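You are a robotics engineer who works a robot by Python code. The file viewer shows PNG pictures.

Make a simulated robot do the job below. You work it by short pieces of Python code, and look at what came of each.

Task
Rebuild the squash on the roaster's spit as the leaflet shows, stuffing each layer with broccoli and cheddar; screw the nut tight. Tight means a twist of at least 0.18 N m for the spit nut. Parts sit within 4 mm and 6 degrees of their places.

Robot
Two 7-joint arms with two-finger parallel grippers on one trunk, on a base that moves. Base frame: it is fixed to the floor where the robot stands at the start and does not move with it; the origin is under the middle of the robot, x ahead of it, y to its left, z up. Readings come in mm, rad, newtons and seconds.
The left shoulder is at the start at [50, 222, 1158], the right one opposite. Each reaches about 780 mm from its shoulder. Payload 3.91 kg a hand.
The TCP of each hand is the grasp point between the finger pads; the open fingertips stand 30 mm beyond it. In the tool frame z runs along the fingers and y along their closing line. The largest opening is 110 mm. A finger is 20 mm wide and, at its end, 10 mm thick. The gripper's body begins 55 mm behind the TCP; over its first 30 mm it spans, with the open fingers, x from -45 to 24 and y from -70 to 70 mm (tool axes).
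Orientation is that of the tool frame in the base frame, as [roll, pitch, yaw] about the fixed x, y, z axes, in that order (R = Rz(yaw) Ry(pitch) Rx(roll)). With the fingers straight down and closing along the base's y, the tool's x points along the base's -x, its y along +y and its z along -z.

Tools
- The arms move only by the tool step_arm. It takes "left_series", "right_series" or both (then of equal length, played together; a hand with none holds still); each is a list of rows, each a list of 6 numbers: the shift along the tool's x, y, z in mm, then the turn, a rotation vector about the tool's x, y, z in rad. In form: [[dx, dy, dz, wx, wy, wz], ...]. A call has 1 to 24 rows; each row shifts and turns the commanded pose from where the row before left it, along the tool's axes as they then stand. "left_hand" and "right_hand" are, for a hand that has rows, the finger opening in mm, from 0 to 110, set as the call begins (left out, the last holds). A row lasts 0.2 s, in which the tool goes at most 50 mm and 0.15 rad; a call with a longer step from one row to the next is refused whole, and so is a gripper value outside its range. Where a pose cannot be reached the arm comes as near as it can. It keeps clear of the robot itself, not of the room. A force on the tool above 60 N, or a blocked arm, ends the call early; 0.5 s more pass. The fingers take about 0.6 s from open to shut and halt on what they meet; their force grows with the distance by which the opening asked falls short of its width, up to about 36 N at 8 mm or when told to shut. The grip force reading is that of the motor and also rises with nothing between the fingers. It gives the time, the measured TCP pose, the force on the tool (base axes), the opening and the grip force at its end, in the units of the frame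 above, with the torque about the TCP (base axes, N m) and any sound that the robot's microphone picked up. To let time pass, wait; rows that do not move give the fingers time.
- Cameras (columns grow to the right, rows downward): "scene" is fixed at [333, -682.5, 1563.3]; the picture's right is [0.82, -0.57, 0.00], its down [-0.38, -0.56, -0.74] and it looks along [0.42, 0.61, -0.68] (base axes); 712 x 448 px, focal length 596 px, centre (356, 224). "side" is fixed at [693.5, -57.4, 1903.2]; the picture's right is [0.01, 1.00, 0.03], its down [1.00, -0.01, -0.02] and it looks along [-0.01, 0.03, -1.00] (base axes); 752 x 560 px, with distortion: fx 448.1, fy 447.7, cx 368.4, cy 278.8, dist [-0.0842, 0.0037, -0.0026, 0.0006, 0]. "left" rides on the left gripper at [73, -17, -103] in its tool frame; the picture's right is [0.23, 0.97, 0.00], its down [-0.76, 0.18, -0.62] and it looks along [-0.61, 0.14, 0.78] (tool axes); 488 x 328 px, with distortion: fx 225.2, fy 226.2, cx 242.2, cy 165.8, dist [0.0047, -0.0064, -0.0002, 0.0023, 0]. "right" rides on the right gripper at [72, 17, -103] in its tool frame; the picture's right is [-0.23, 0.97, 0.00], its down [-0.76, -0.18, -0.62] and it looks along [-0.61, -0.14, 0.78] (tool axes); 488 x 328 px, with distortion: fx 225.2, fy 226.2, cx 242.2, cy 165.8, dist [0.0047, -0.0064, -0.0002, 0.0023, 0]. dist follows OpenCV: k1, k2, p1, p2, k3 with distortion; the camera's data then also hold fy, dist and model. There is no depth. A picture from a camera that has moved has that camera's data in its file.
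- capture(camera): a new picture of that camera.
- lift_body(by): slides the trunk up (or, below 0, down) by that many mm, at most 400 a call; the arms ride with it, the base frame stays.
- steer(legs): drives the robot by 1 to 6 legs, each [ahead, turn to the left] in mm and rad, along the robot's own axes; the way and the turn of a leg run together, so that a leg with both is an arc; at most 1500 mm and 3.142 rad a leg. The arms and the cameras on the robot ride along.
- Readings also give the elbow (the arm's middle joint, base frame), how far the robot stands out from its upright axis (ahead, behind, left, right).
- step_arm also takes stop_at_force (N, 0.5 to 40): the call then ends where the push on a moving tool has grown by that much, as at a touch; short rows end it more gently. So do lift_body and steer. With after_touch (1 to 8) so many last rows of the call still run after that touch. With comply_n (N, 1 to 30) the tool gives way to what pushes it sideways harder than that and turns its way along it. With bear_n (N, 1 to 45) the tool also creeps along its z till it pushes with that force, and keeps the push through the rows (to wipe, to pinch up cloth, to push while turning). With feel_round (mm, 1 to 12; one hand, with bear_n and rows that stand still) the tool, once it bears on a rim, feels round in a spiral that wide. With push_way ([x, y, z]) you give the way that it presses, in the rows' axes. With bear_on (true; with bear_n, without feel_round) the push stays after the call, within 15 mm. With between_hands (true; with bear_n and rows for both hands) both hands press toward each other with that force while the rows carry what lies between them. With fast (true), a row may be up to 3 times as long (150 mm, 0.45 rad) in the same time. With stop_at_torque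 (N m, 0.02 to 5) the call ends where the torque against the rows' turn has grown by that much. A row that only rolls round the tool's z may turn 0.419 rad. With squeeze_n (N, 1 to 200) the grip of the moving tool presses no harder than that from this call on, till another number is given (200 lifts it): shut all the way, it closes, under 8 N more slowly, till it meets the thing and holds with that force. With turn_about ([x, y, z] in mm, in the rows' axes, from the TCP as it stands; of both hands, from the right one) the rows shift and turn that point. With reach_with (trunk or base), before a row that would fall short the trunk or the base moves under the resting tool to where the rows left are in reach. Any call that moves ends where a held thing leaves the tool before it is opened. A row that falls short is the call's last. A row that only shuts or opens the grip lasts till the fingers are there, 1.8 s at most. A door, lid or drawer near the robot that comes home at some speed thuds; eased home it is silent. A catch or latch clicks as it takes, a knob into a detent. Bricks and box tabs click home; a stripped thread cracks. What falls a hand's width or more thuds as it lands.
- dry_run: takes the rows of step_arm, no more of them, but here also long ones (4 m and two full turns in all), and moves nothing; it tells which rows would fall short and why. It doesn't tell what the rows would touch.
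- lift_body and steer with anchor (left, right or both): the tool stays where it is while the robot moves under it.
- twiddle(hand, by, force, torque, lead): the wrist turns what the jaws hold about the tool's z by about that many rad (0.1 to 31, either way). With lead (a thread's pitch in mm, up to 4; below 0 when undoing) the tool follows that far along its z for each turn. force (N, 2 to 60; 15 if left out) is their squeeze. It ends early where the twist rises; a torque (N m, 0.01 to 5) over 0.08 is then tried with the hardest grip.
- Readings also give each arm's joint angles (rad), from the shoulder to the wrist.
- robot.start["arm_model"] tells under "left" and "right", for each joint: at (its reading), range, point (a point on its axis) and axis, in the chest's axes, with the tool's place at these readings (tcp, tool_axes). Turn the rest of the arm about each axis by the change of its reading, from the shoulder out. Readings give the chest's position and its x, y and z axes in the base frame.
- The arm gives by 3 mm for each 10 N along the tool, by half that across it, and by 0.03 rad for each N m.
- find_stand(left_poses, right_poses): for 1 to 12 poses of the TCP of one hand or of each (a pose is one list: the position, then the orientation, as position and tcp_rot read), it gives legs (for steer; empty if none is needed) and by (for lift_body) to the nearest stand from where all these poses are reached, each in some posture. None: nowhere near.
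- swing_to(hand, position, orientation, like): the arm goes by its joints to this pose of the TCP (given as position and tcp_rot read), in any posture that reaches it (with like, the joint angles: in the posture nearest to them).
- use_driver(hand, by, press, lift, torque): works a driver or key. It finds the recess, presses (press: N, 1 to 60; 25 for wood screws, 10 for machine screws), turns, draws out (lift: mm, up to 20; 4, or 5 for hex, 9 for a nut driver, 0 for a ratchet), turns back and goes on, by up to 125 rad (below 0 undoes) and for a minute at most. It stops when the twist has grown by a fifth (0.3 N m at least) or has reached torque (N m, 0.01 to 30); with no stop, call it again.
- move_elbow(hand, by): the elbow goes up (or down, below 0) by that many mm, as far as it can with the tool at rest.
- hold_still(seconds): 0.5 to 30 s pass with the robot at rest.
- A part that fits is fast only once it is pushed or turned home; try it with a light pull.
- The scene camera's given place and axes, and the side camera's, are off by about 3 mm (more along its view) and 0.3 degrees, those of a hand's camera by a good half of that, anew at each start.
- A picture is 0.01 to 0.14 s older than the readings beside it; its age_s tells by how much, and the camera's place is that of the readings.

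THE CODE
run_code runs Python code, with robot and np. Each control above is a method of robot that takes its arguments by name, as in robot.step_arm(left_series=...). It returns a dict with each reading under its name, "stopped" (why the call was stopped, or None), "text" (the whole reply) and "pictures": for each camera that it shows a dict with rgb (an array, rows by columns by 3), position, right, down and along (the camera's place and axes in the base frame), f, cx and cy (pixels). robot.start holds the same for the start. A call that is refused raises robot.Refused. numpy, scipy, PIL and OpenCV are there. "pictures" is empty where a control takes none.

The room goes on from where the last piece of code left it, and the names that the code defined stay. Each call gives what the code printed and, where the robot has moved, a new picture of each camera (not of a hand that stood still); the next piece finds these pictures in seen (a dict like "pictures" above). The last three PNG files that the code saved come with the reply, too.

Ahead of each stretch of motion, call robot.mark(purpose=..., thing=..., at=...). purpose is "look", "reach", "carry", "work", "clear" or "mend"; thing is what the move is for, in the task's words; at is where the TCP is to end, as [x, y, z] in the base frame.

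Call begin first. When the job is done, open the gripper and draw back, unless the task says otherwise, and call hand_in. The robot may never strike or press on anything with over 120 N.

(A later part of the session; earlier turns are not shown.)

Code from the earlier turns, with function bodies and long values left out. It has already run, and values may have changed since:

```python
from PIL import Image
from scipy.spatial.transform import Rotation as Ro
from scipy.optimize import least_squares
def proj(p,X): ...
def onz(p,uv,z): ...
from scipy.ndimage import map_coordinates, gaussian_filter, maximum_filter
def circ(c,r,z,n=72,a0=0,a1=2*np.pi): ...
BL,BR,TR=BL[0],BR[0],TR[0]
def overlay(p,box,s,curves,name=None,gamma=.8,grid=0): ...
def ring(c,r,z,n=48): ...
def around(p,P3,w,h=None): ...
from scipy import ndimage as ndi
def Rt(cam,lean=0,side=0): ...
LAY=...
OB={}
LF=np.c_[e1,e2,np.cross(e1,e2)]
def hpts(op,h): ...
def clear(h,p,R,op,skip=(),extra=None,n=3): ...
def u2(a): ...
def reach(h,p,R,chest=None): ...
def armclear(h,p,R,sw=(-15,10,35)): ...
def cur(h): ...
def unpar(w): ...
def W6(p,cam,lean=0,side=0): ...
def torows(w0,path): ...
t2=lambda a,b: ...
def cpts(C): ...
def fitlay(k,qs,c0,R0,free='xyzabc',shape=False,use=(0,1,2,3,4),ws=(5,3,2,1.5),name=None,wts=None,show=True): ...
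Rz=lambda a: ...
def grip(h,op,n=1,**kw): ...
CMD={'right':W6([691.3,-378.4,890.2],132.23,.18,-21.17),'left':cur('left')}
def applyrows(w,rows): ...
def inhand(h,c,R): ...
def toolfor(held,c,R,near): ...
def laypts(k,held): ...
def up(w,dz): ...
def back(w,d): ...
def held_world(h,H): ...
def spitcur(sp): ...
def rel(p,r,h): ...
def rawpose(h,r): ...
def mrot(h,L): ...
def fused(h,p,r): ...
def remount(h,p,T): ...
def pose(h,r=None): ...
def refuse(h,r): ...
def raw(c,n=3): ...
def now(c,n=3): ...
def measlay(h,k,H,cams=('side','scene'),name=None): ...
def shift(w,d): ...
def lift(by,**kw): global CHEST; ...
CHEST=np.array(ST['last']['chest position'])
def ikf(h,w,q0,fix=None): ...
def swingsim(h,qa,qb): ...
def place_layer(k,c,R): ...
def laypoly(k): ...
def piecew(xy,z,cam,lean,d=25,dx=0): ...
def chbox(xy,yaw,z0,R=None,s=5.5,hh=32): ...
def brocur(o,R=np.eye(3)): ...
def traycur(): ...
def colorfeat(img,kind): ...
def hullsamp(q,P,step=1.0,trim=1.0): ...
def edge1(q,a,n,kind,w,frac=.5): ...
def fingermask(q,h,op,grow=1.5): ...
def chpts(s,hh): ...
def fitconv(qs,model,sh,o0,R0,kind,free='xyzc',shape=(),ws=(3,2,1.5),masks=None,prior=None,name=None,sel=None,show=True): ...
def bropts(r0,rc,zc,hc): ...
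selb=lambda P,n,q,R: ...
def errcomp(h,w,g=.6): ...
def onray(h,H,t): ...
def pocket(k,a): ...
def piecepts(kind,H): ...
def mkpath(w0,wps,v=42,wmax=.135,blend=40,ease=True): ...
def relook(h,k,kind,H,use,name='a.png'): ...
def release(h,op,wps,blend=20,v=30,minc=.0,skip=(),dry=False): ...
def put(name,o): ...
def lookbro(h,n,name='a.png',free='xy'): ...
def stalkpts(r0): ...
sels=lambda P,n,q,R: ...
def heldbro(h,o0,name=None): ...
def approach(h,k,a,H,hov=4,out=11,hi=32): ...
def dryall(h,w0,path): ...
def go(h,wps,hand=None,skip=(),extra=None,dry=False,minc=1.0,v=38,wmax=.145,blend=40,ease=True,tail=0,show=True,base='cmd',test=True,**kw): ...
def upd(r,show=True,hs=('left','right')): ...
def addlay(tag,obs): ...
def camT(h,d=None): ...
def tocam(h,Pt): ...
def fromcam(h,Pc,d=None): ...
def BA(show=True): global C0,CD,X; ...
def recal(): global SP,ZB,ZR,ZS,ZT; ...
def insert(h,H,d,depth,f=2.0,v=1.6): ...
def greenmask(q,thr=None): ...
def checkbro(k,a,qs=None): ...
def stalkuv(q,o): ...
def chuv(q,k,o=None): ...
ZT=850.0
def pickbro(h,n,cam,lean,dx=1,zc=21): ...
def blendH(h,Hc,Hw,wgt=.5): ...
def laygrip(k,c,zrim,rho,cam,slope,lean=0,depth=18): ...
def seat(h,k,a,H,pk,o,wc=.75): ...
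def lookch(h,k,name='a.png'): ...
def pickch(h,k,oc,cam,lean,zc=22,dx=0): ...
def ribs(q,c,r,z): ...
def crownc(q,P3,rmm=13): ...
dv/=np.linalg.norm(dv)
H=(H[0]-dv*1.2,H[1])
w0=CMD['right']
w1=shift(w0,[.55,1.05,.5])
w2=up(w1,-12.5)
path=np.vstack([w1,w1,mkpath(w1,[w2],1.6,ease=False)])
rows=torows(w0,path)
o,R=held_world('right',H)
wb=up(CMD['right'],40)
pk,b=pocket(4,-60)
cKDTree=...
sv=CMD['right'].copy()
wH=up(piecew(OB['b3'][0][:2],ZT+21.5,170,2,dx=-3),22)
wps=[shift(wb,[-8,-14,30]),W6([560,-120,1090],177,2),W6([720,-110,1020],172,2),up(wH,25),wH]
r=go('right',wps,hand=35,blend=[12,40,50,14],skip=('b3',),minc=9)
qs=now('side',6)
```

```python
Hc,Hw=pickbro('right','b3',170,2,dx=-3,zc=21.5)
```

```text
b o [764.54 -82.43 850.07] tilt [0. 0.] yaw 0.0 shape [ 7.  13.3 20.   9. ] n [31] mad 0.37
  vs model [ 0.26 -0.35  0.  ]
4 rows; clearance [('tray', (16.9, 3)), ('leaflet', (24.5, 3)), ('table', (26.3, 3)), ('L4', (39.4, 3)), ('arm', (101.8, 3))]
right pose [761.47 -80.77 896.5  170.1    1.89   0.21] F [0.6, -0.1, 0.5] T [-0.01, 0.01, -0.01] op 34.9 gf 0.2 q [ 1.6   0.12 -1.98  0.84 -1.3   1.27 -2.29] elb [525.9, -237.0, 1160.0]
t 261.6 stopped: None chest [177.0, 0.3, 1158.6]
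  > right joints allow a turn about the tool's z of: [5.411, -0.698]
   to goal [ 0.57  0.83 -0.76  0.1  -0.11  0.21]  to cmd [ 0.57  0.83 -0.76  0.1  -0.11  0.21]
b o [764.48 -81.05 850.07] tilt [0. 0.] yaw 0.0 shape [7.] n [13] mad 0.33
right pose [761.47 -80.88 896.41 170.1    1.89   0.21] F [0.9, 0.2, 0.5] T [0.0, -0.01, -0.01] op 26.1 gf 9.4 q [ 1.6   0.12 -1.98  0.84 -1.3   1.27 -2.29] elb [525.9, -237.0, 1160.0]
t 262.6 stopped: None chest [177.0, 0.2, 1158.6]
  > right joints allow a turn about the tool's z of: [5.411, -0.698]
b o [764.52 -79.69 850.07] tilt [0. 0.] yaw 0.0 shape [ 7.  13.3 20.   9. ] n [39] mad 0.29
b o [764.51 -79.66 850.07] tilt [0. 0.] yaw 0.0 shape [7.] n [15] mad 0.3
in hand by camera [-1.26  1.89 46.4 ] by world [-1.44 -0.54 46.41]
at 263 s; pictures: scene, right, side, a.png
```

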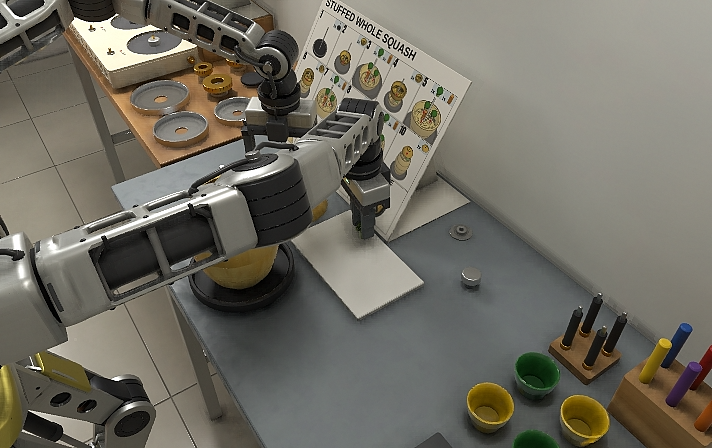

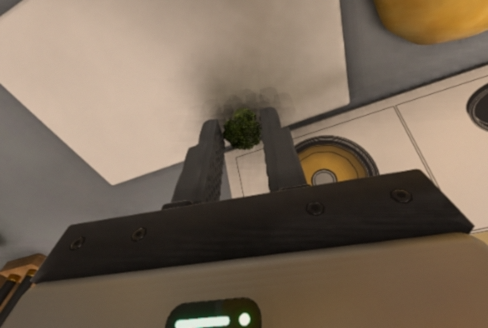

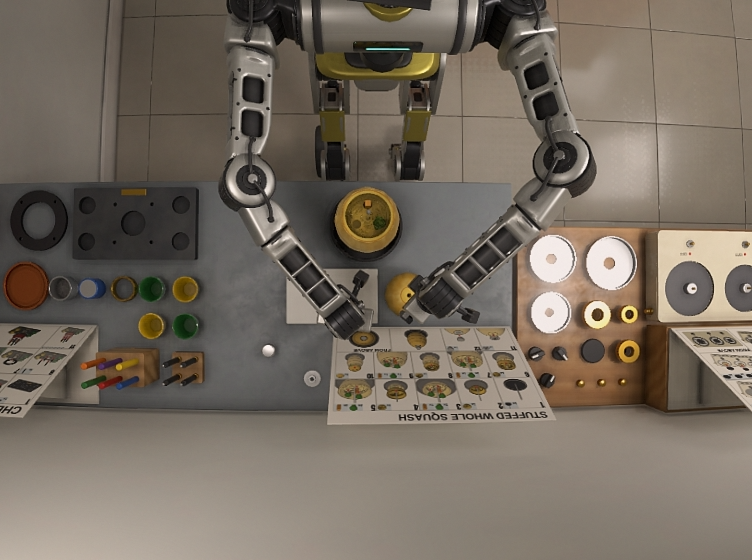

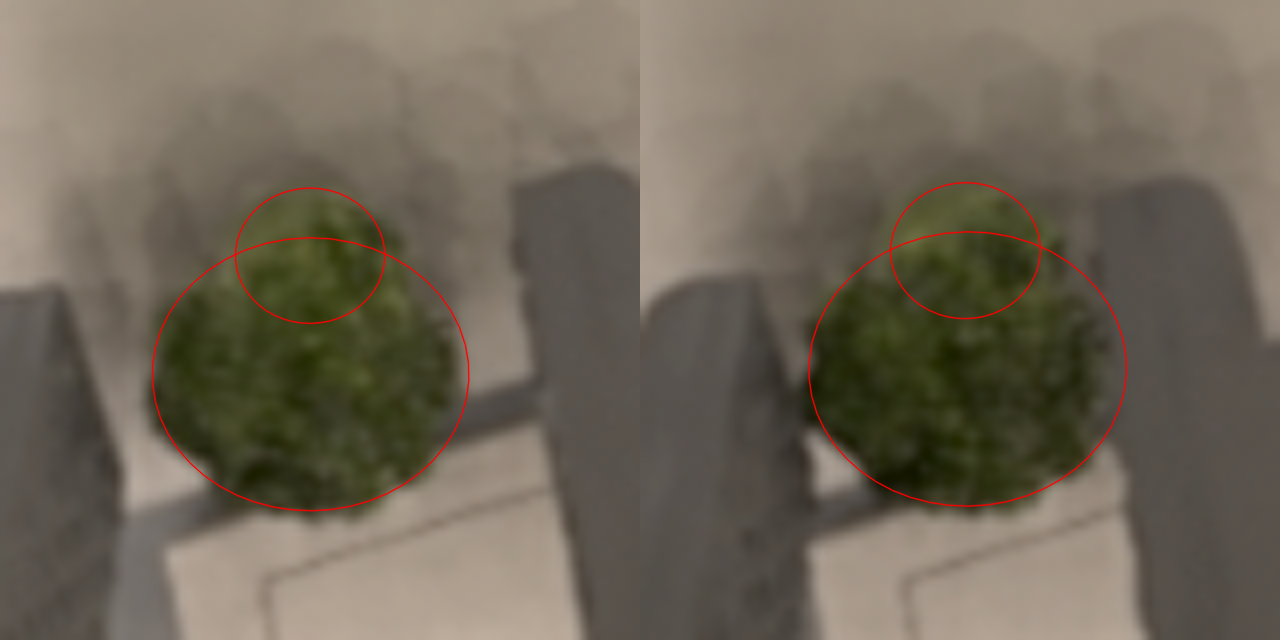

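```python
H=(np.array([-1.3,1.4,46.4]),Hc[1]); ex=piecepts('b',H)
pk,b=pocket(4,-60); wP=toolfor(H,pk+[0,0,4],Rz(b+180),b+180); w3=shift(wP,u2(b)*3+[0,0,46]); print(wP)
w0=CMD['right']; w1=W6([w0[0]-16,w0[1]-6,1000],162,2,0); w2=W6([650,-95,w3[2]+8],135,2,0)
p=go('right',[up(w0,25),w1,w2,w3,wP],dry=True,extra=ex,skip=('tray',),blend=[12,40,40,14],v=34)
pl,Rl=pose('left'); TL=cKDTree(pl+hpts(110,'left')@Rl.T)
print([TL.query(unpar(w)[0]+hpts(27,'right')@unpar(w)[1].T)[0].min().round() for w in p])
robot.mark(purpose='carry',thing='broccoli',at=list(map(float,up(wP,-14)[:3])))
r=go('right',[up(w0,25),w1,w2,w3,wP],extra=ex,skip=('tray',),blend=[12,40,40,14],v=34,tail=1,minc=3)
q,o,R,pk=relook('right',4,'b',H,use=(0,1,2,3,4))
```

```text
[ 566.26  -53.16 1035.94  120.44    1.89    0.21]
14 rows; clearance [('L4', (3.2, 12)), ('spit', (8.0, 13)), ('b1p', (15.6, 13)), ('table', (22.0, 0)), ('c3p', (23.1, 13))]
every row is in reach
[np.float64(55.0), np.float64(56.0), np.float64(60.0), np.float64(62.0), np.float64(73.0), np.float64(76.0), np.float64(82.0), np.float64(88.0), np.float64(92.0), np.float64(98.0), np.float64(104.0), np.float64(104.0), np.float64(104.0), np.float64(104.0)]
15 rows; clearance [('L4', (3.2, 12)), ('spit', (8.0, 13)), ('b1p', (15.6, 13)), ('table', (22.0, 0)), ('c3p', (23.1, 13))]
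right pose [ 565.46  -53.66 1035.05  120.46    1.92    0.07] F [0.1, 0.3, -1.2] T [-0.02, 0.02, -0.01] op 26.3 gf 9.5 q [ 2.12  0.37 -1.97  1.85 -1.14  1.31 -0.78] elb [473.5, -311.3, 1299.2]
t 265.9 stopped: None chest [176.9, 0.2, 1158.9]
  > right joints allow a turn about the tool's z of: [4.189, -2.269]
   to goal [-0.8  -0.49 -0.88  0.02  0.03 -0.14]  to cmd [-0.8  -0.49 -0.88  0.02  0.03 -0.14]
L4 c [555.22 -31.7  984.94] tilt(deg x,y) [0. 0.] yaw 59.8 shape [45.29 24.98  8.8 ] n [92] mad 0.09
piece [568.06 -55.43 988.72] tilt [-0.13 -0.05] pocket [568.38 -54.7  984.94] pocket-piece [ 0.32  0.74 -3.78]
at 266 s; pictures: scene, right, side, a.png
```

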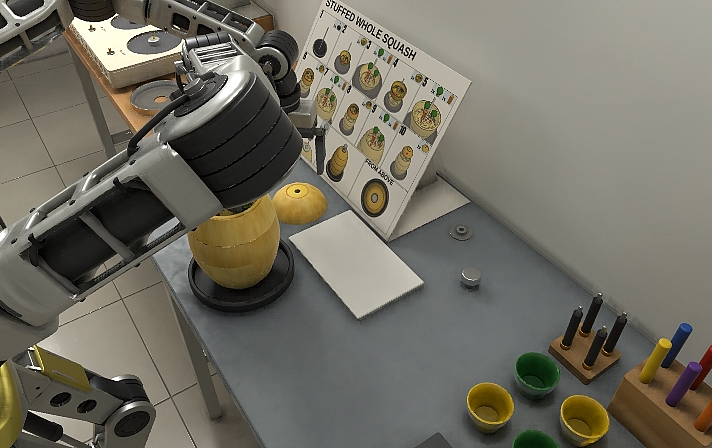

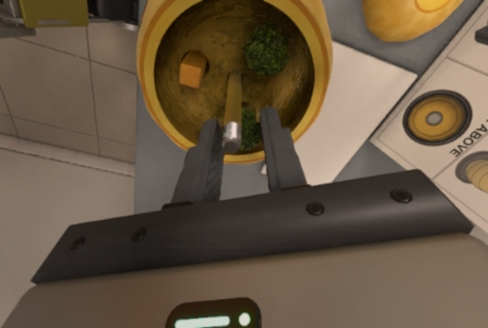

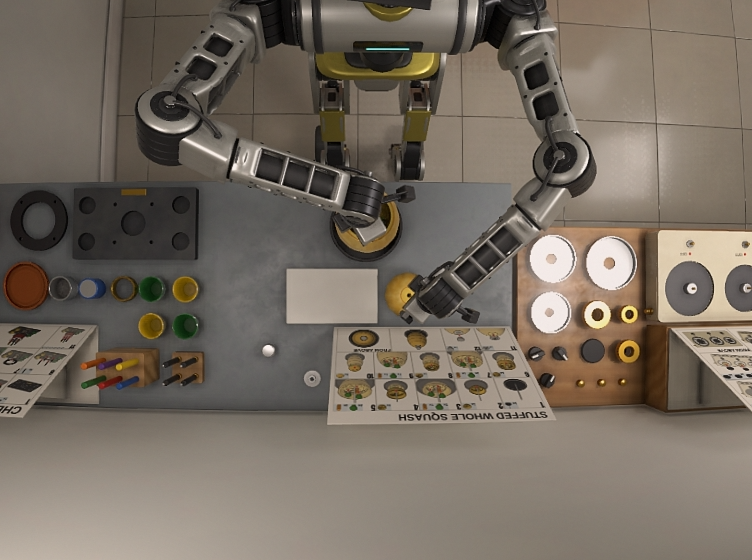

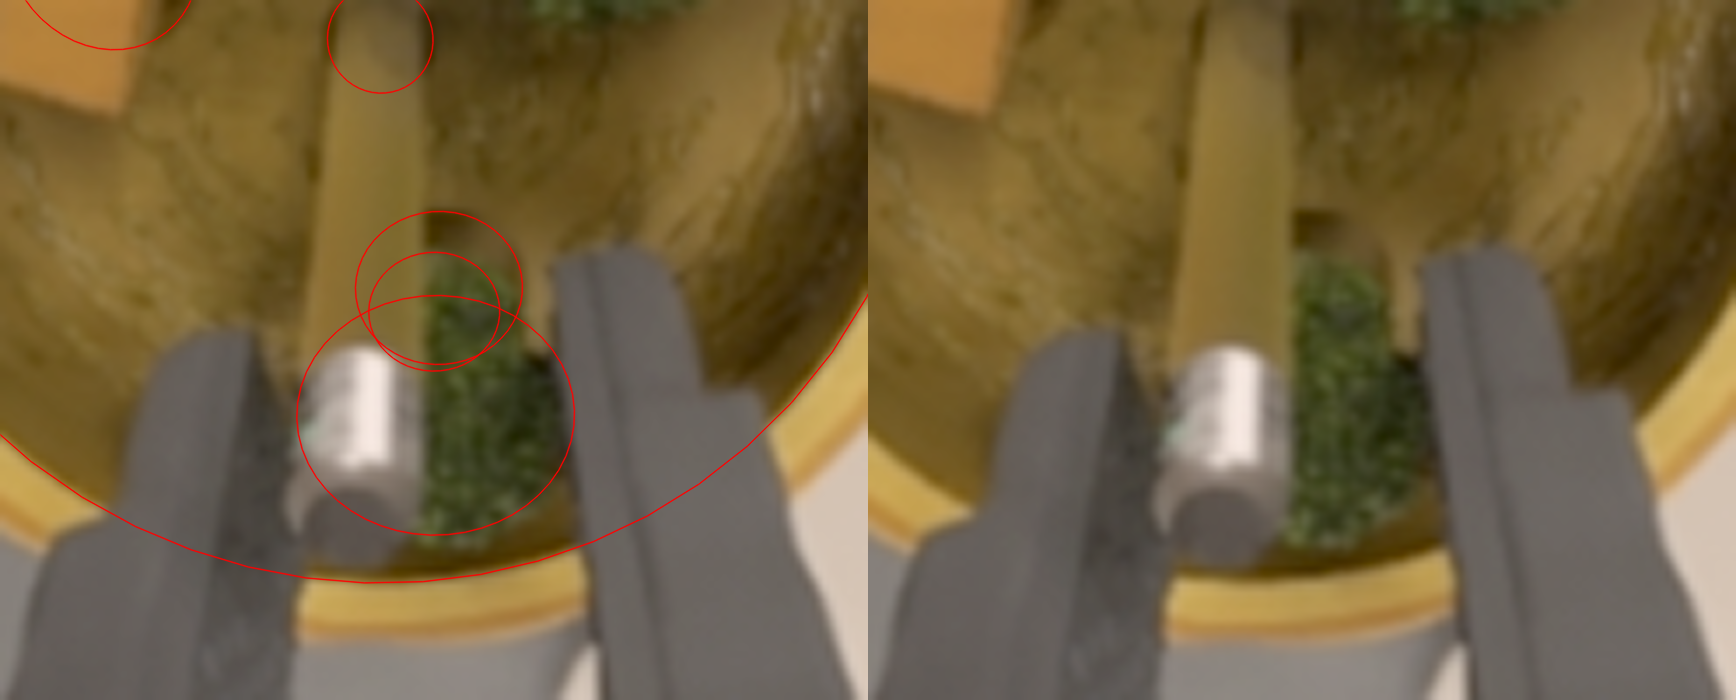

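```python
QSP=[q]
o,ok=seat('right',4,-60,H,o+(pk-o)*[.6,.6,1],o,wc=1.); print(ok)
QSP.append(now('right',6))
```

```text
correction [ 0.19  0.44 -3.78]
right pose [ 567.    -51.87 1021.23  120.42    1.89    0.03] F [0.3, -0.1, 0.0] T [0.02, 0.01, 0.01] op 26.3 gf 9.7 q [ 2.1   0.36 -2.    1.86 -1.16  1.27 -0.78] elb [479.4, -309.1, 1297.7]
t 268.7 stopped: stopped in row 11 (right hand): the force on the tool changed by as much as was asked; the commanded pose now lies on the row's line, as far along as the tool got chest [176.9, 0.2, 1159.4]
  > right joints allow a turn about the tool's z of: [4.189, -2.269]
  > stopped in row 11 (right hand): the force on the tool changed by as much as was asked; the commanded pose now lies on the row's line, as far along as the tool got
piece [569.62 -53.62 974.89] depth 10.0 off [1.36 1.38]
True
at 269 s; pictures: scene, right, side
```

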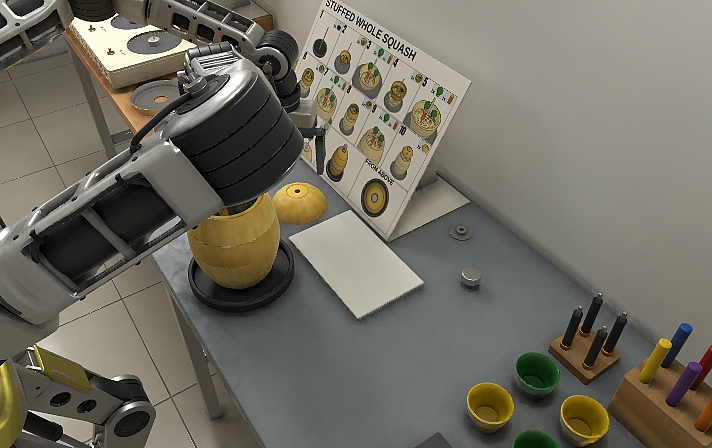

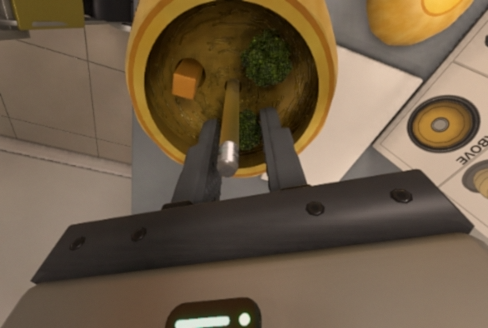

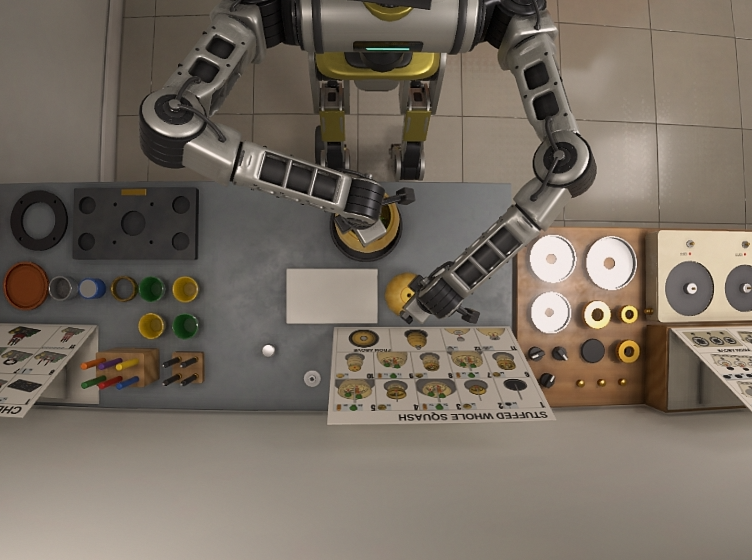

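```python
put('b3',o)
T=[]
for q in QSP:
    c,Rl,_=fitlay(4,[q],*LAY[4]['pose'],'xyzc',ws=(3,2,1.5))
    dz=c[2]-985.4
    C=[ring(np.r_[c[:2]+[0,-.3],0],r_,z_+dz) for r_,z_ in [(4,985.4),(4,1050),(4,1060),(2.8,1062.4)]]
    bx=around(q,np.r_[c[:2],1045],30)
    T.append(np.vstack([overlay(q,bx,10,C,gamma=.8),overlay(q,bx,10,[],gamma=.8)])); print(bx)
Image.fromarray(np.hstack(T)).save('a.png')
```

```text
L4 c [555.22 -31.7  984.94] tilt(deg x,y) [0. 0.] yaw 59.8 shape [45.29 24.98  8.8 ] n [92] mad 0.09
(203, 94, 263, 154)
L4 c [555.99 -31.03 984.75] tilt(deg x,y) [0. 0.] yaw 59.6 shape [45.29 24.98  8.8 ] n [89] mad 0.07
(199, 112, 259, 172)
at 269 s; pictures: a.png
```

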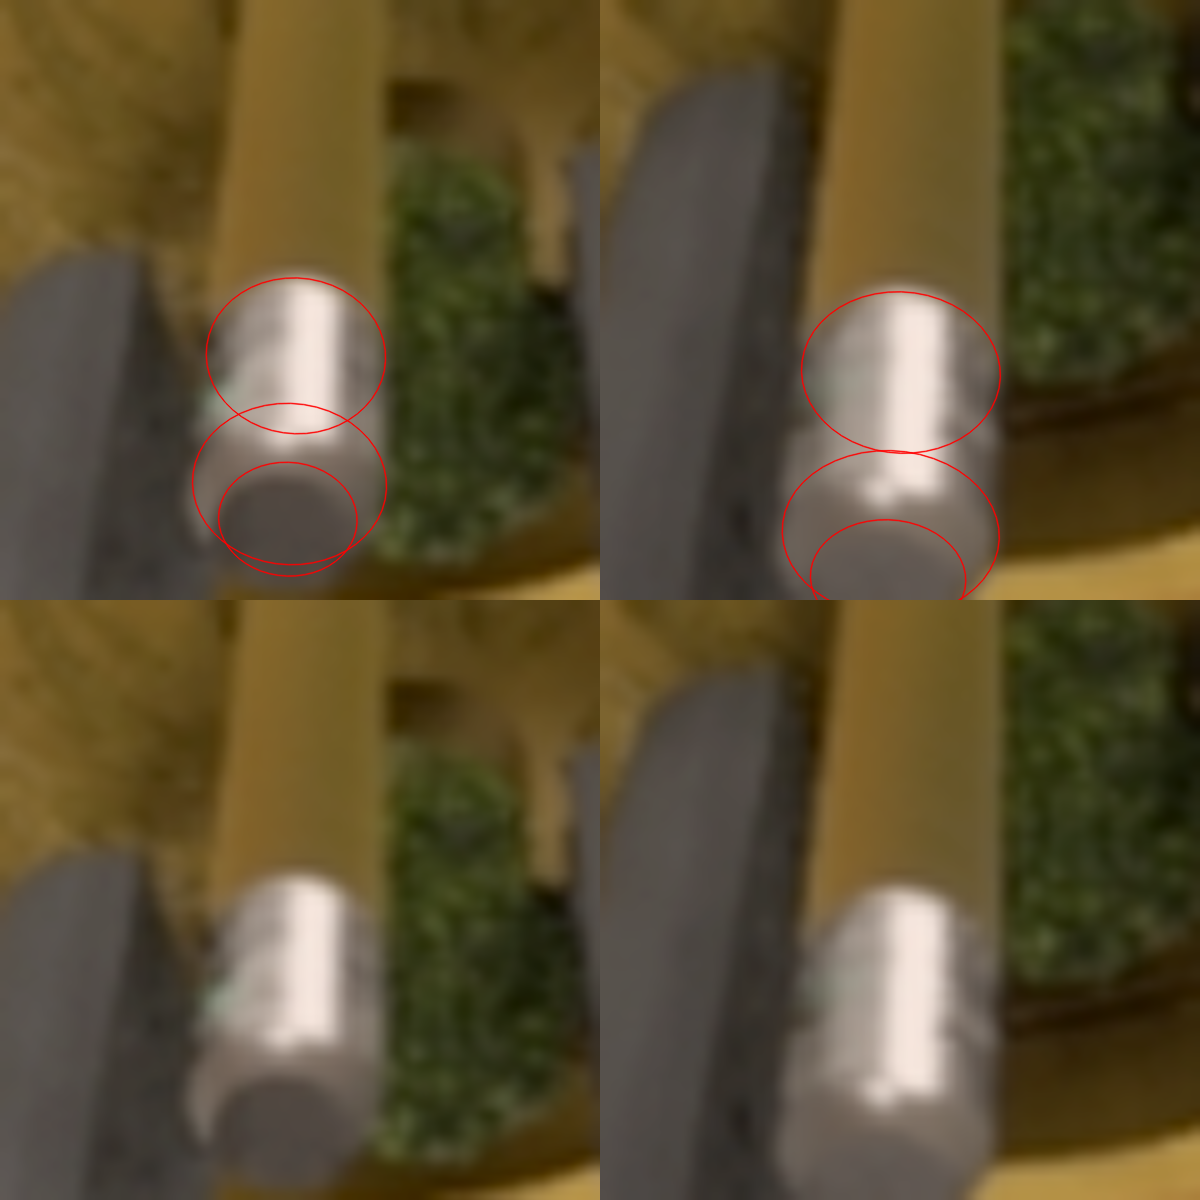

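```python
print(BR,LF); print([BR+LF@np.array(v) for v in ([0,0,0],[420,0,0],[0,300,0])])
wc=OB['washer'][0]; ch2=CHEST+[95,0,0]
for cam in (200,180,160,120,90,0,-30,-60,-90):
    out=[]
    for (lx,ly) in [(0,0),(10,5),(15,10),(20,15),(25,15)]:
        # wrist leans toward -x by lx and toward -y by ly
        R=Ro.from_rotvec(np.radians([ly,-lx,0])).as_matrix()@Rt(cam); p=wc+[0,0,5]-R[:,2]*27
        cl=dict(clear('right',p,R,30,skip=('washer',),n=9))
        out.append((lx,ly,cl['leaflet'],round(reach('right',p,R,ch2))))
    print(cam,out)
q=now('scene',6); Image.fromarray(overlay(q,around(q,wc,45),10,[])).save('a.png')
q=now('side',6); Image.fromarray(overlay(q,around(q,wc,60),8,[np.array([BR+LF@np.array(v) for v in ([0,0,0],[420,0,0],[420,300,0],[0,300,0],[0,0,0])])])).save('b.png')
```

```text
[ 792.19 -111.23  842.49] [[ 0.01  0.5   0.87]
 [ 1.   -0.01 -0.01]
 [ 0.01  0.87 -0.5 ]]
[array([ 792.19, -111.23,  842.49]), array([796.86, 308.73, 845.42]), array([ 942.14, -114.71, 1102.3 ])]
200 [(0, 0, 5.1, 602), (10, 5, 9.9, 564), (15, 10, 15.5, 547), (20, 15, 23.3, 531), (25, 15, 21.2, 516)]
180 [(0, 0, 5.2, 602), (10, 5, 6.3, 564), (15, 10, 14.9, 547), (20, 15, 21.7, 531), (25, 15, 20.1, 516)]
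160 [(0, 0, -1.4, 602), (10, 5, 5.8, 564), (15, 10, 13.9, 547), (20, 15, 22.0, 531), (25, 15, 19.9, 516)]
120 [(0, 0, -2.0, 602), (10, 5, -2.0, 564), (15, 10, -1.8, 547), (20, 15, -1.4, 531), (25, 15, 2.8, 516)]
90 [(0, 0, 5.1, 602), (10, 5, -1.5, 564), (15, 10, -1.9, 547), (20, 15, -1.7, 531), (25, 15, -1.8, 516)]
0 [(0, 0, 5.2, 602), (10, 5, 6.3, 564), (15, 10, 14.9, 547), (20, 15, 21.7, 531), (25, 15, 20.1, 516)]
-30 [(0, 0, 5.1, 602), (10, 5, 19.3, 564), (15, 10, 17.8, 547), (20, 15, 24.9, 531), (25, 15, 22.6, 516)]
-60 [(0, 0, 5.2, 602), (10, 5, 18.4, 564), (15, 10, 25.0, 547), (20, 15, 32.6, 531), (25, 15, 30.7, 516)]
-90 [(0, 0, 5.1, 602), (10, 5, 17.0, 564), (15, 10, 25.8, 547), (20, 15, 32.8, 531), (25, 15, 31.2, 516)]
at 269 s; pictures: a.png, b.png
```

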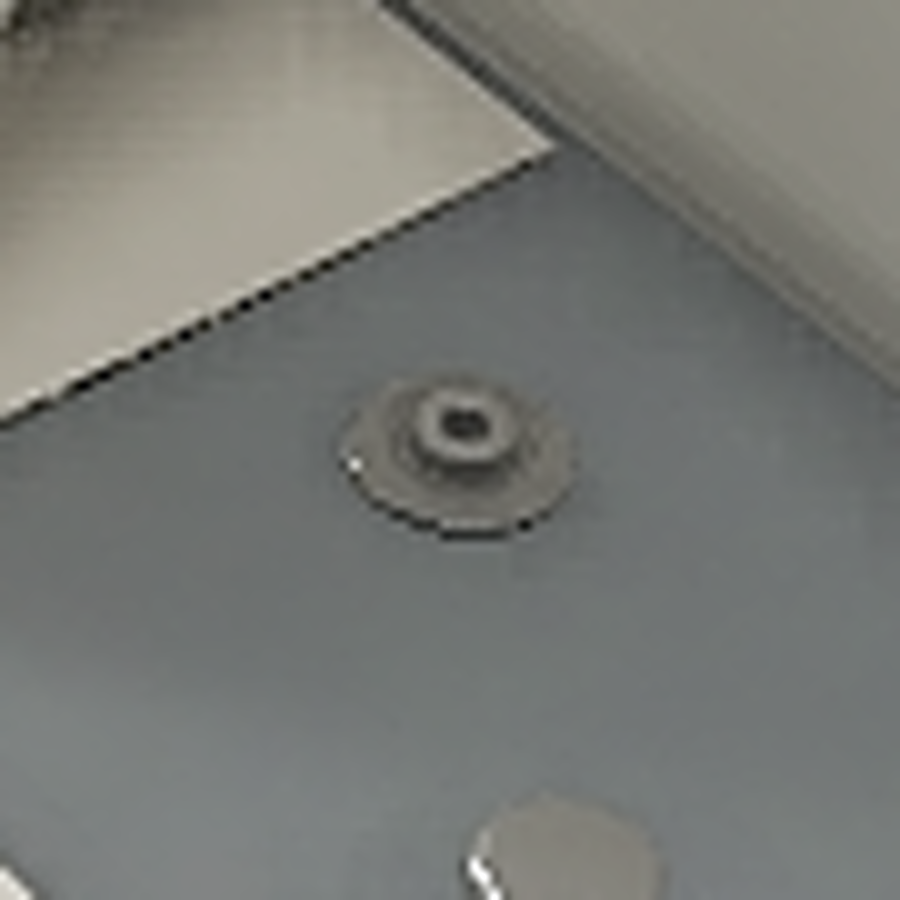

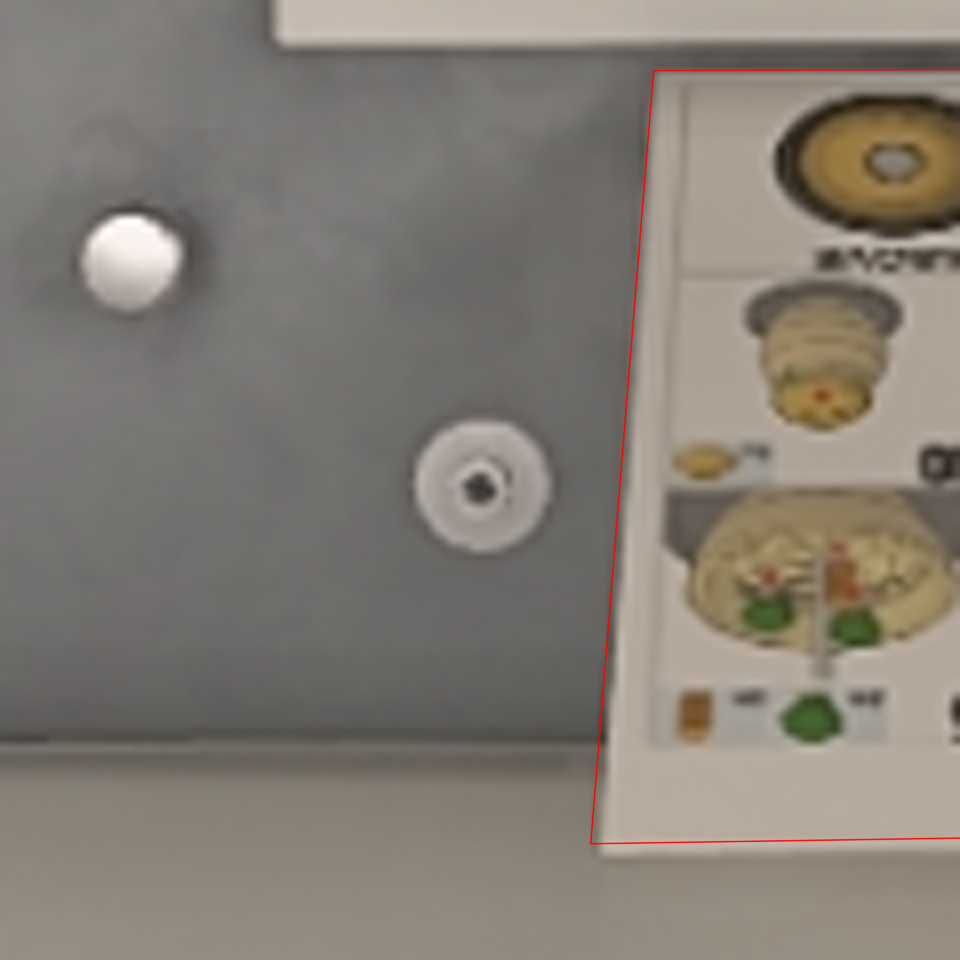

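```python
wb=up(CMD['right'],40)
release('right',31,[wb],dry=True,skip=('b3p',))
wps=[shift(wb,[10,-22,20]),W6([640,-170,1075],30,4),W6([715,-255,1005],-85,8)]
sv=CMD['right'].copy(); CMD['right']=wb
p=go('right',wps,dry=True,blend=[12,60],wmax=.148)
CMD['right']=sv
print([TL.query(unpar(w)[0]+hpts(27,'right')@unpar(w)[1].T)[0].min().round() for w in p][::3])
```

```text
release clearance [('L4', (3.1, 0)), ('b1p', (13.1, 0)), ('spit', (14.7, 0)), ('c3p', (22.1, 0)), ('arm', (104.5, 0))]
29 rows; clearance [('spit', (21.2, 0)), ('L4', (29.0, 0)), ('b3p', (35.4, 0)), ('b1p', (45.8, 0)), ('tray', (127.8, 28))]
every row is in reach
[np.float64(106.0), np.float64(84.0), np.float64(77.0), np.float64(103.0), np.float64(159.0), np.float64(180.0), np.float64(199.0), np.float64(217.0), np.float64(243.0), np.float64(252.0)]
at 269 s; pictures: scene, side
```

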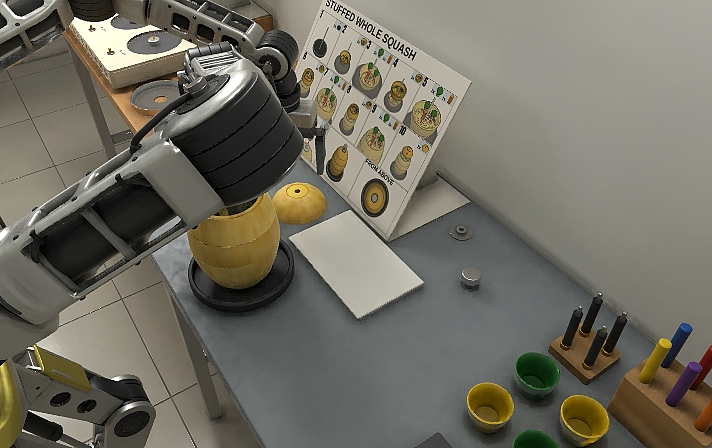

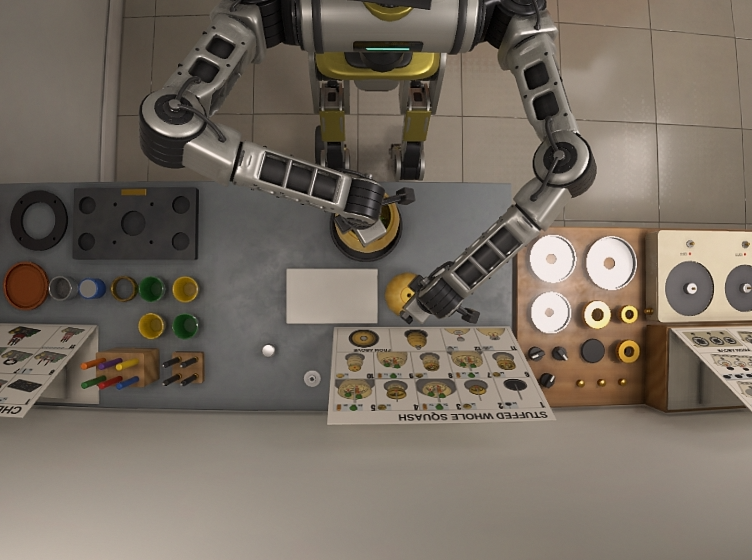

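```python
robot.mark(purpose='clear',thing='broccoli',at=list(map(float,wb[:3])))
r=release('right',31,[wb],skip=('b3p',),v=24)
wps=[shift(wb,[10,-22,20]),W6([640,-170,1075],45,4),W6([715,-255,1005],-38,8)]
robot.mark(purpose='reach',thing='washer',at=[905,-170,871])
r=go('right',wps,blend=[12,60],wmax=.148)
qs=now('side',6); c,R,_=fitlay(4,[qs,now('scene')],*LAY[4]['pose'],'xyzc',ws=(2,1.5,1.5))
checkbro(4,60,qs); checkbro(4,-60,qs)
q=now('scene',6)
Image.fromarray(np.hstack([overlay(qs,around(qs,c,40),10,[]),overlay(q,around(q,c+[0,0,20],50),8,[])])).save('b.png')
```

```text
release clearance [('L4', (2.9, 1)), ('b1p', (12.7, 0)), ('spit', (14.6, 0)), ('c3p', (22.0, 0)), ('arm', (101.6, 0))]
right pose [ 567.45  -52.98 1062.94  120.41    1.88    0.15] F [0.5, -0.3, 0.2] T [0.01, 0.02, 0.04] op 31.0 gf 0.1 q [ 2.16  0.38 -1.94  1.82 -1.09  1.36 -0.81] elb [465.9, -311.2, 1312.0]
t 270.6 stopped: None chest [176.9, 0.2, 1159.5]
  > right joints allow a turn about the tool's z of: [4.363, -2.269]
23 rows; clearance [('spit', (22.5, 0)), ('L4', (29.1, 0)), ('b3p', (35.8, 0)), ('b1p', (46.0, 0)), ('tray', (124.9, 22))]
right pose [ 713.51 -255.67 1004.01  -37.93    8.11   -0.16] F [0.2, 0.6, 0.4] T [-0.01, 0.01, 0.01] op 31.0 gf 0.0 q [ 1.96  0.59 -2.18  1.16 -0.99  1.43  1.07] elb [469.2, -371.4, 1246.0]
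t 275.7 stopped: None chest [176.5, 0.1, 1160.1]
  > right joints allow a turn about the tool's z of: [1.92, -4.189]
   to goal [-1.49 -0.67 -0.99  0.07  0.11 -0.16]  to cmd [-1.49 -0.67 -0.99  0.07  0.11 -0.16]
L4 c [555.36 -32.18 985.21] tilt(deg x,y) [0. 0.] yaw 61.3 shape [45.29 24.98  8.8 ] n [118, 29] mad 0.11
crown [567.88  -8.95 995.6 ] r 12.2 off pocket [-0.51  0.13] radial -0.14036291279570942
crown [569.16 -55.36 995.6 ] r 12.4 off pocket [ 0.41 -0.38] radial 0.5374994885305556
at 276 s; pictures: scene, right, side, b.png
```

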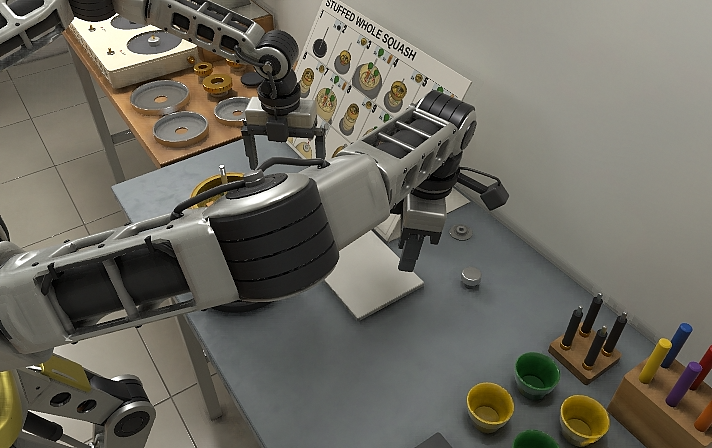

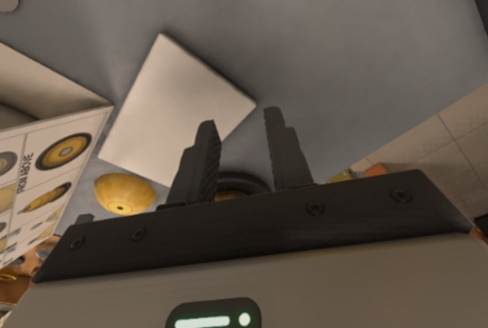

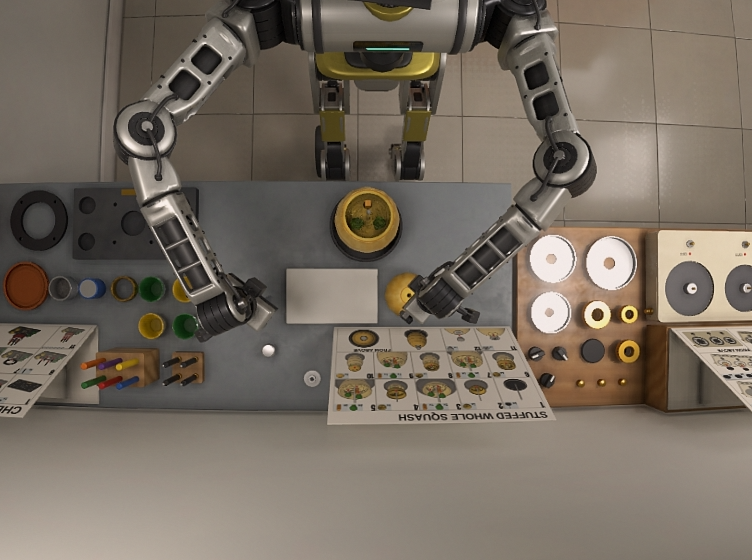

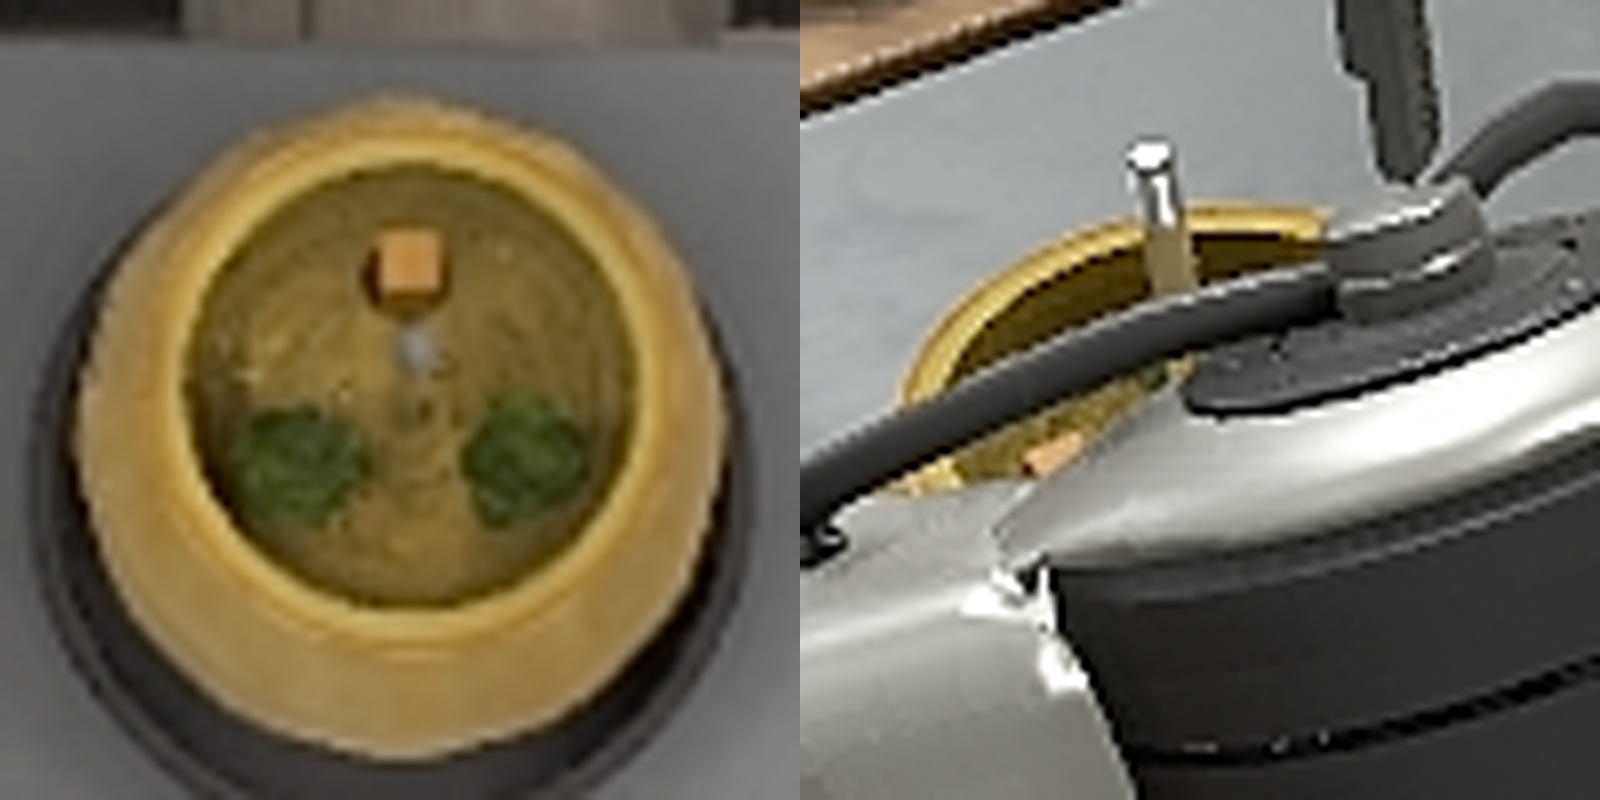

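```python
r=robot.capture(camera='left') if False else None
q=now('left',8); QL0=q
lc=np.array([719.2,64.75,840.4])
C=[ring(lc,53.5,840.4),ring(lc,21.5,874.2),ring(lc,5,874.2)]
bx=around(q,lc+[0,0,12],68)
Image.fromarray(np.hstack([overlay(q,bx,7,C),overlay(q,bx,7,[])])).save('a.png')
print(cur('left'),CMD['left'])
```

```text
[716.26  87.72 940.66  48.01   0.32  -0.05] [716.   88.  942.1  48.    0.    0. ]
at 276 s; pictures: a.png
```

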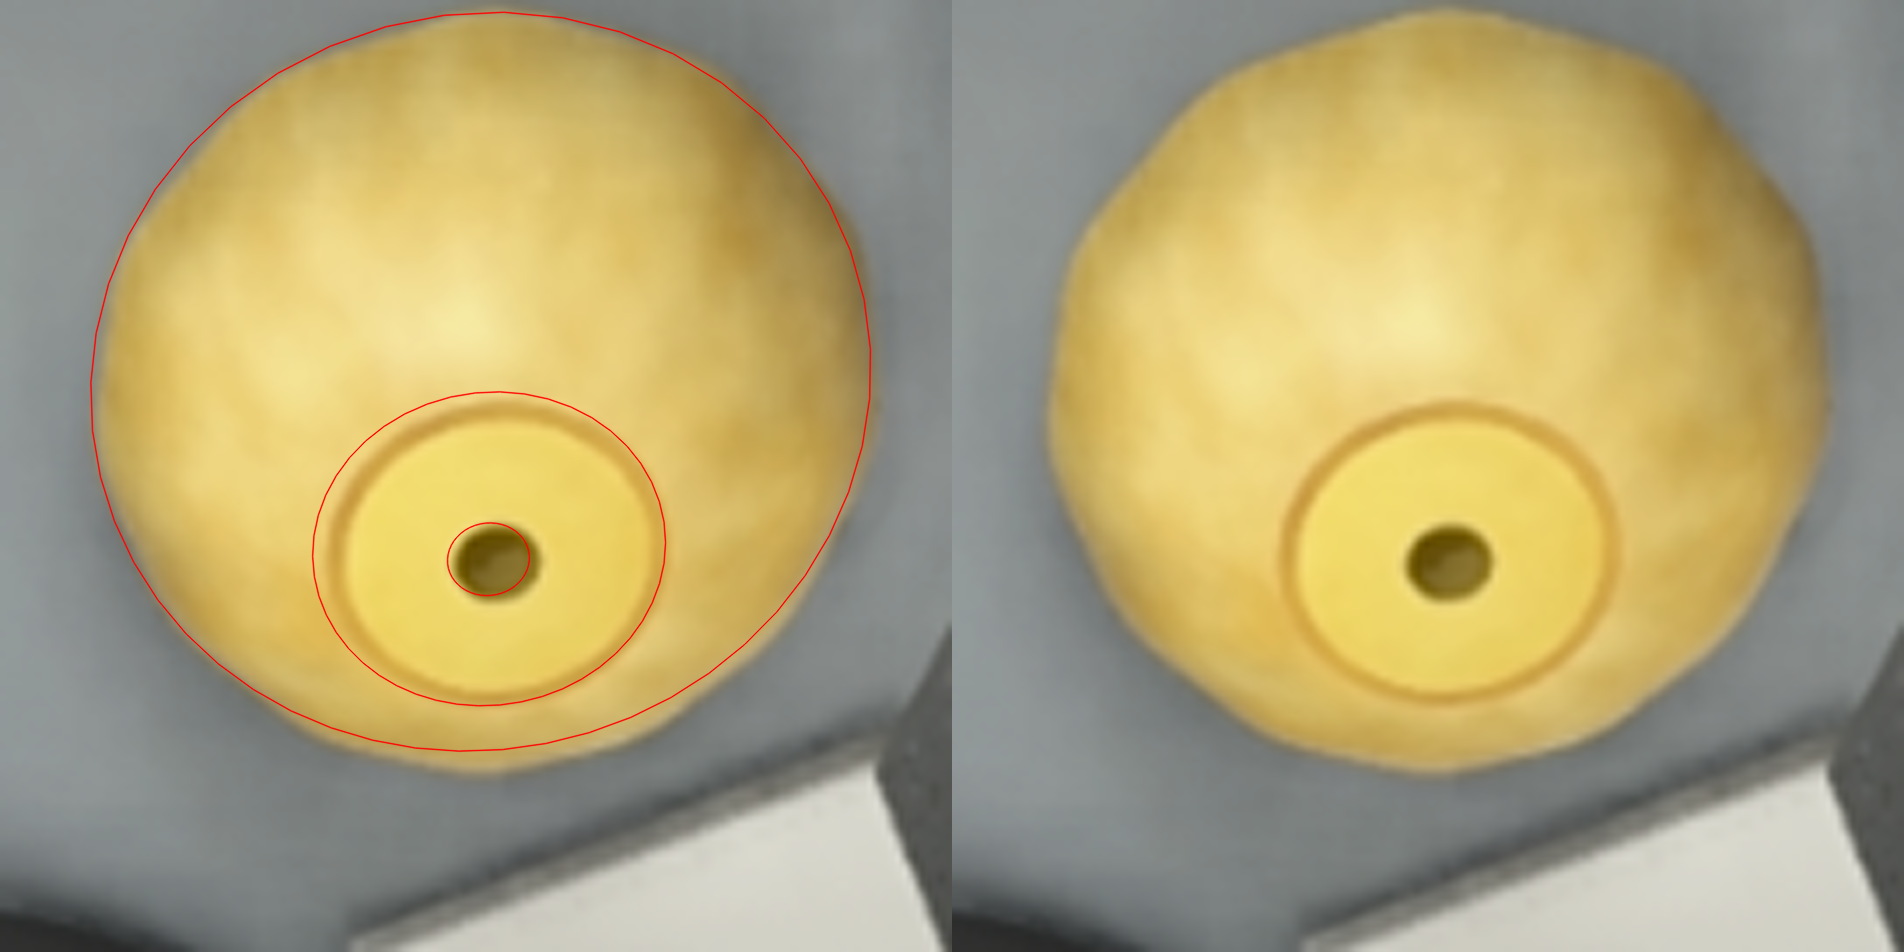

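```python
def edgepts(q,P,N,axis,w,feat,sign=1,thr=3):
    a=proj(q,P); t=proj(q,P+.2*np.cross(axis,N))-a; n=np.c_[t[:,1],-t[:,0]]; n/=np.linalg.norm(n,axis=1,keepdims=True)
    n*=np.sign(((proj(q,P+.2*N)-a)*n).sum(1))[:,None]
    s=np.arange(-w-1.5,w+1.51,.25); uv=a[:,None]+n[:,None]*s[None,:,None]
    F=feat(q['rgb'].astype(float)); g=map_coordinates(F,[uv[...,1],uv[...,0]],order=1,mode='nearest')
    d=ndi.gaussian_filter1d(g,2,axis=1,order=1,mode='nearest')*4; d=abs(d) if sign==0 else d*sign; d[:,:6]=0; d[:,-6:]=0
    j=d.argmax(1); i=np.arange(len(j)); Hh,Ww=F.shape
    ok=(d[i,j]>thr)&(j>6)&(j<len(s)-7)&(a[:,0]>3)&(a[:,0]<Ww-4)&(a[:,1]>3)&(a[:,1]<Hh-4)
    jj=np.clip(j,6,len(s)-7); den=d[i,jj-1]-2*d[i,jj]+d[i,jj+1]; off=s[jj]+.25*np.clip(.5*(d[i,jj-1]-d[i,jj+1])/np.where(den==0,1,den),-1,1)
    return a+n*off[:,None],n,ok
fyel=lambda I:(I[...,0]+I[...,1])/2-I[...,2]; fgr=lambda I:I[...,1]; flum=lambda I:I.mean(2)
LS=dict(r0=53.3,amp=.5,ph=3.,h=33.8,rt=18.6,rh=5.1)
def lidmodel(S,th):
    u=np.c_[np.cos(th),np.sin(th),0*th]; rb=S['r0']+S['amp']*np.cos(12*(th-np.radians(S['ph'])))
    U=circ((0,0),1,0,60); V=circ((0,0),1,0,24); hz=np.array([0,0,S['h']])
    return [(u*rb[:,None],u,fyel,-1),(U*S['rt']+hz,U,fgr,-1),(V*S['rh']+hz,V,fgr,1)]
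def fitlid(q,c0,R0,free='xy',sfree=(),ws=(3,2,1.5),span=75,name=None,mask=None,base=True):
    c=np.array(c0,float); R=np.array(R0); S=dict(LS); m=np.array([f in free for f in 'xyzabc']); nm=m.sum()
    v=R.T@(np.array(q['position'])-c); a0=np.arctan2(v[1],v[0]); th=a0+np.radians(np.arange(-span,span+.1,1.5))
    for w in ws:
        M=lidmodel(S,th); E=[list(edgepts(q,c+P@R.T,N@R.T,R[:,2],w if i!=1 else min(w,1.5),f,sg)) for i,(P,N,f,sg) in enumerate(M)]
        if not base: E[0][2][:]=False
        if mask is not None:
            for e in E: ij=np.clip(np.round(e[0]).astype(int),0,[mask.shape[1]-1,mask.shape[0]-1]); e[2]&=~mask[ij[:,1],ij[:,0]]
        def res(v):
            x=np.zeros(6); x[m]=v[:nm]; S2=dict(S); S2.update({k:S[k]+v[nm+i] for i,k in enumerate(sfree)}); R2=Ro.from_rotvec(x[3:]/60).as_matrix()@R
            return np.concatenate([((proj(q,c+x[:3]+P@R2.T)-e)*n).sum(1)[ok] for (P,_,_,_),(e,n,ok) in zip(lidmodel(S2,th),E)])
        o=least_squares(res,np.zeros(nm+len(sfree)),loss='cauchy',f_scale=.3); x=np.zeros(6); x[m]=o.x[:nm]
        c=c+x[:3]; R=Ro.from_rotvec(x[3:]/60).as_matrix()@R; S.update({k:S[k]+o.x[nm+i] for i,k in enumerate(sfree)})
    print('lid c',c,'tilt',np.degrees(R[:2,2]),'yaw',round(np.degrees(np.arctan2(R[1,0],R[0,0])),1),{k:round(S[k],2) for k in sfree},'n',[int(e[2].sum()) for e in E],'mad',np.median(abs(o.fun)).round(2))
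    if name:
        C=[c+P@R.T for P,_,_,_ in lidmodel(S,np.radians(np.arange(0,361,2.)))]; hw=int(np.ptp(proj(q,C[0]),axis=0).max()*.62)
        Image.fromarray(overlay(q,around(q,c+R[:,2]*10,hw),max(2,450//hw),C)).save(name)
    return c,R,S
lc1=lc+[1,-1,0]
c,R,S=fitlid(q,lc1,np.eye(3),'xy',('r0','amp','ph','h','rt','rh'),name='a.png')
qs=now('side',6); print(onz(qs,proj(qs,lc+[0,0,34]),874.2))
```

```text
lid c [719.96  64.05 840.4 ] tilt [0. 0.] yaw 0.0 {'r0': np.float64(53.37), 'amp': np.float64(0.47), 'ph': np.float64(2.47), 'h': np.float64(34.45), 'rt': np.float64(18.5), 'rh': np.float64(5.2)} n [101, 60, 24] mad 0.06
[[719.21  64.77 874.2 ]]
at 276 s; pictures: a.png
```

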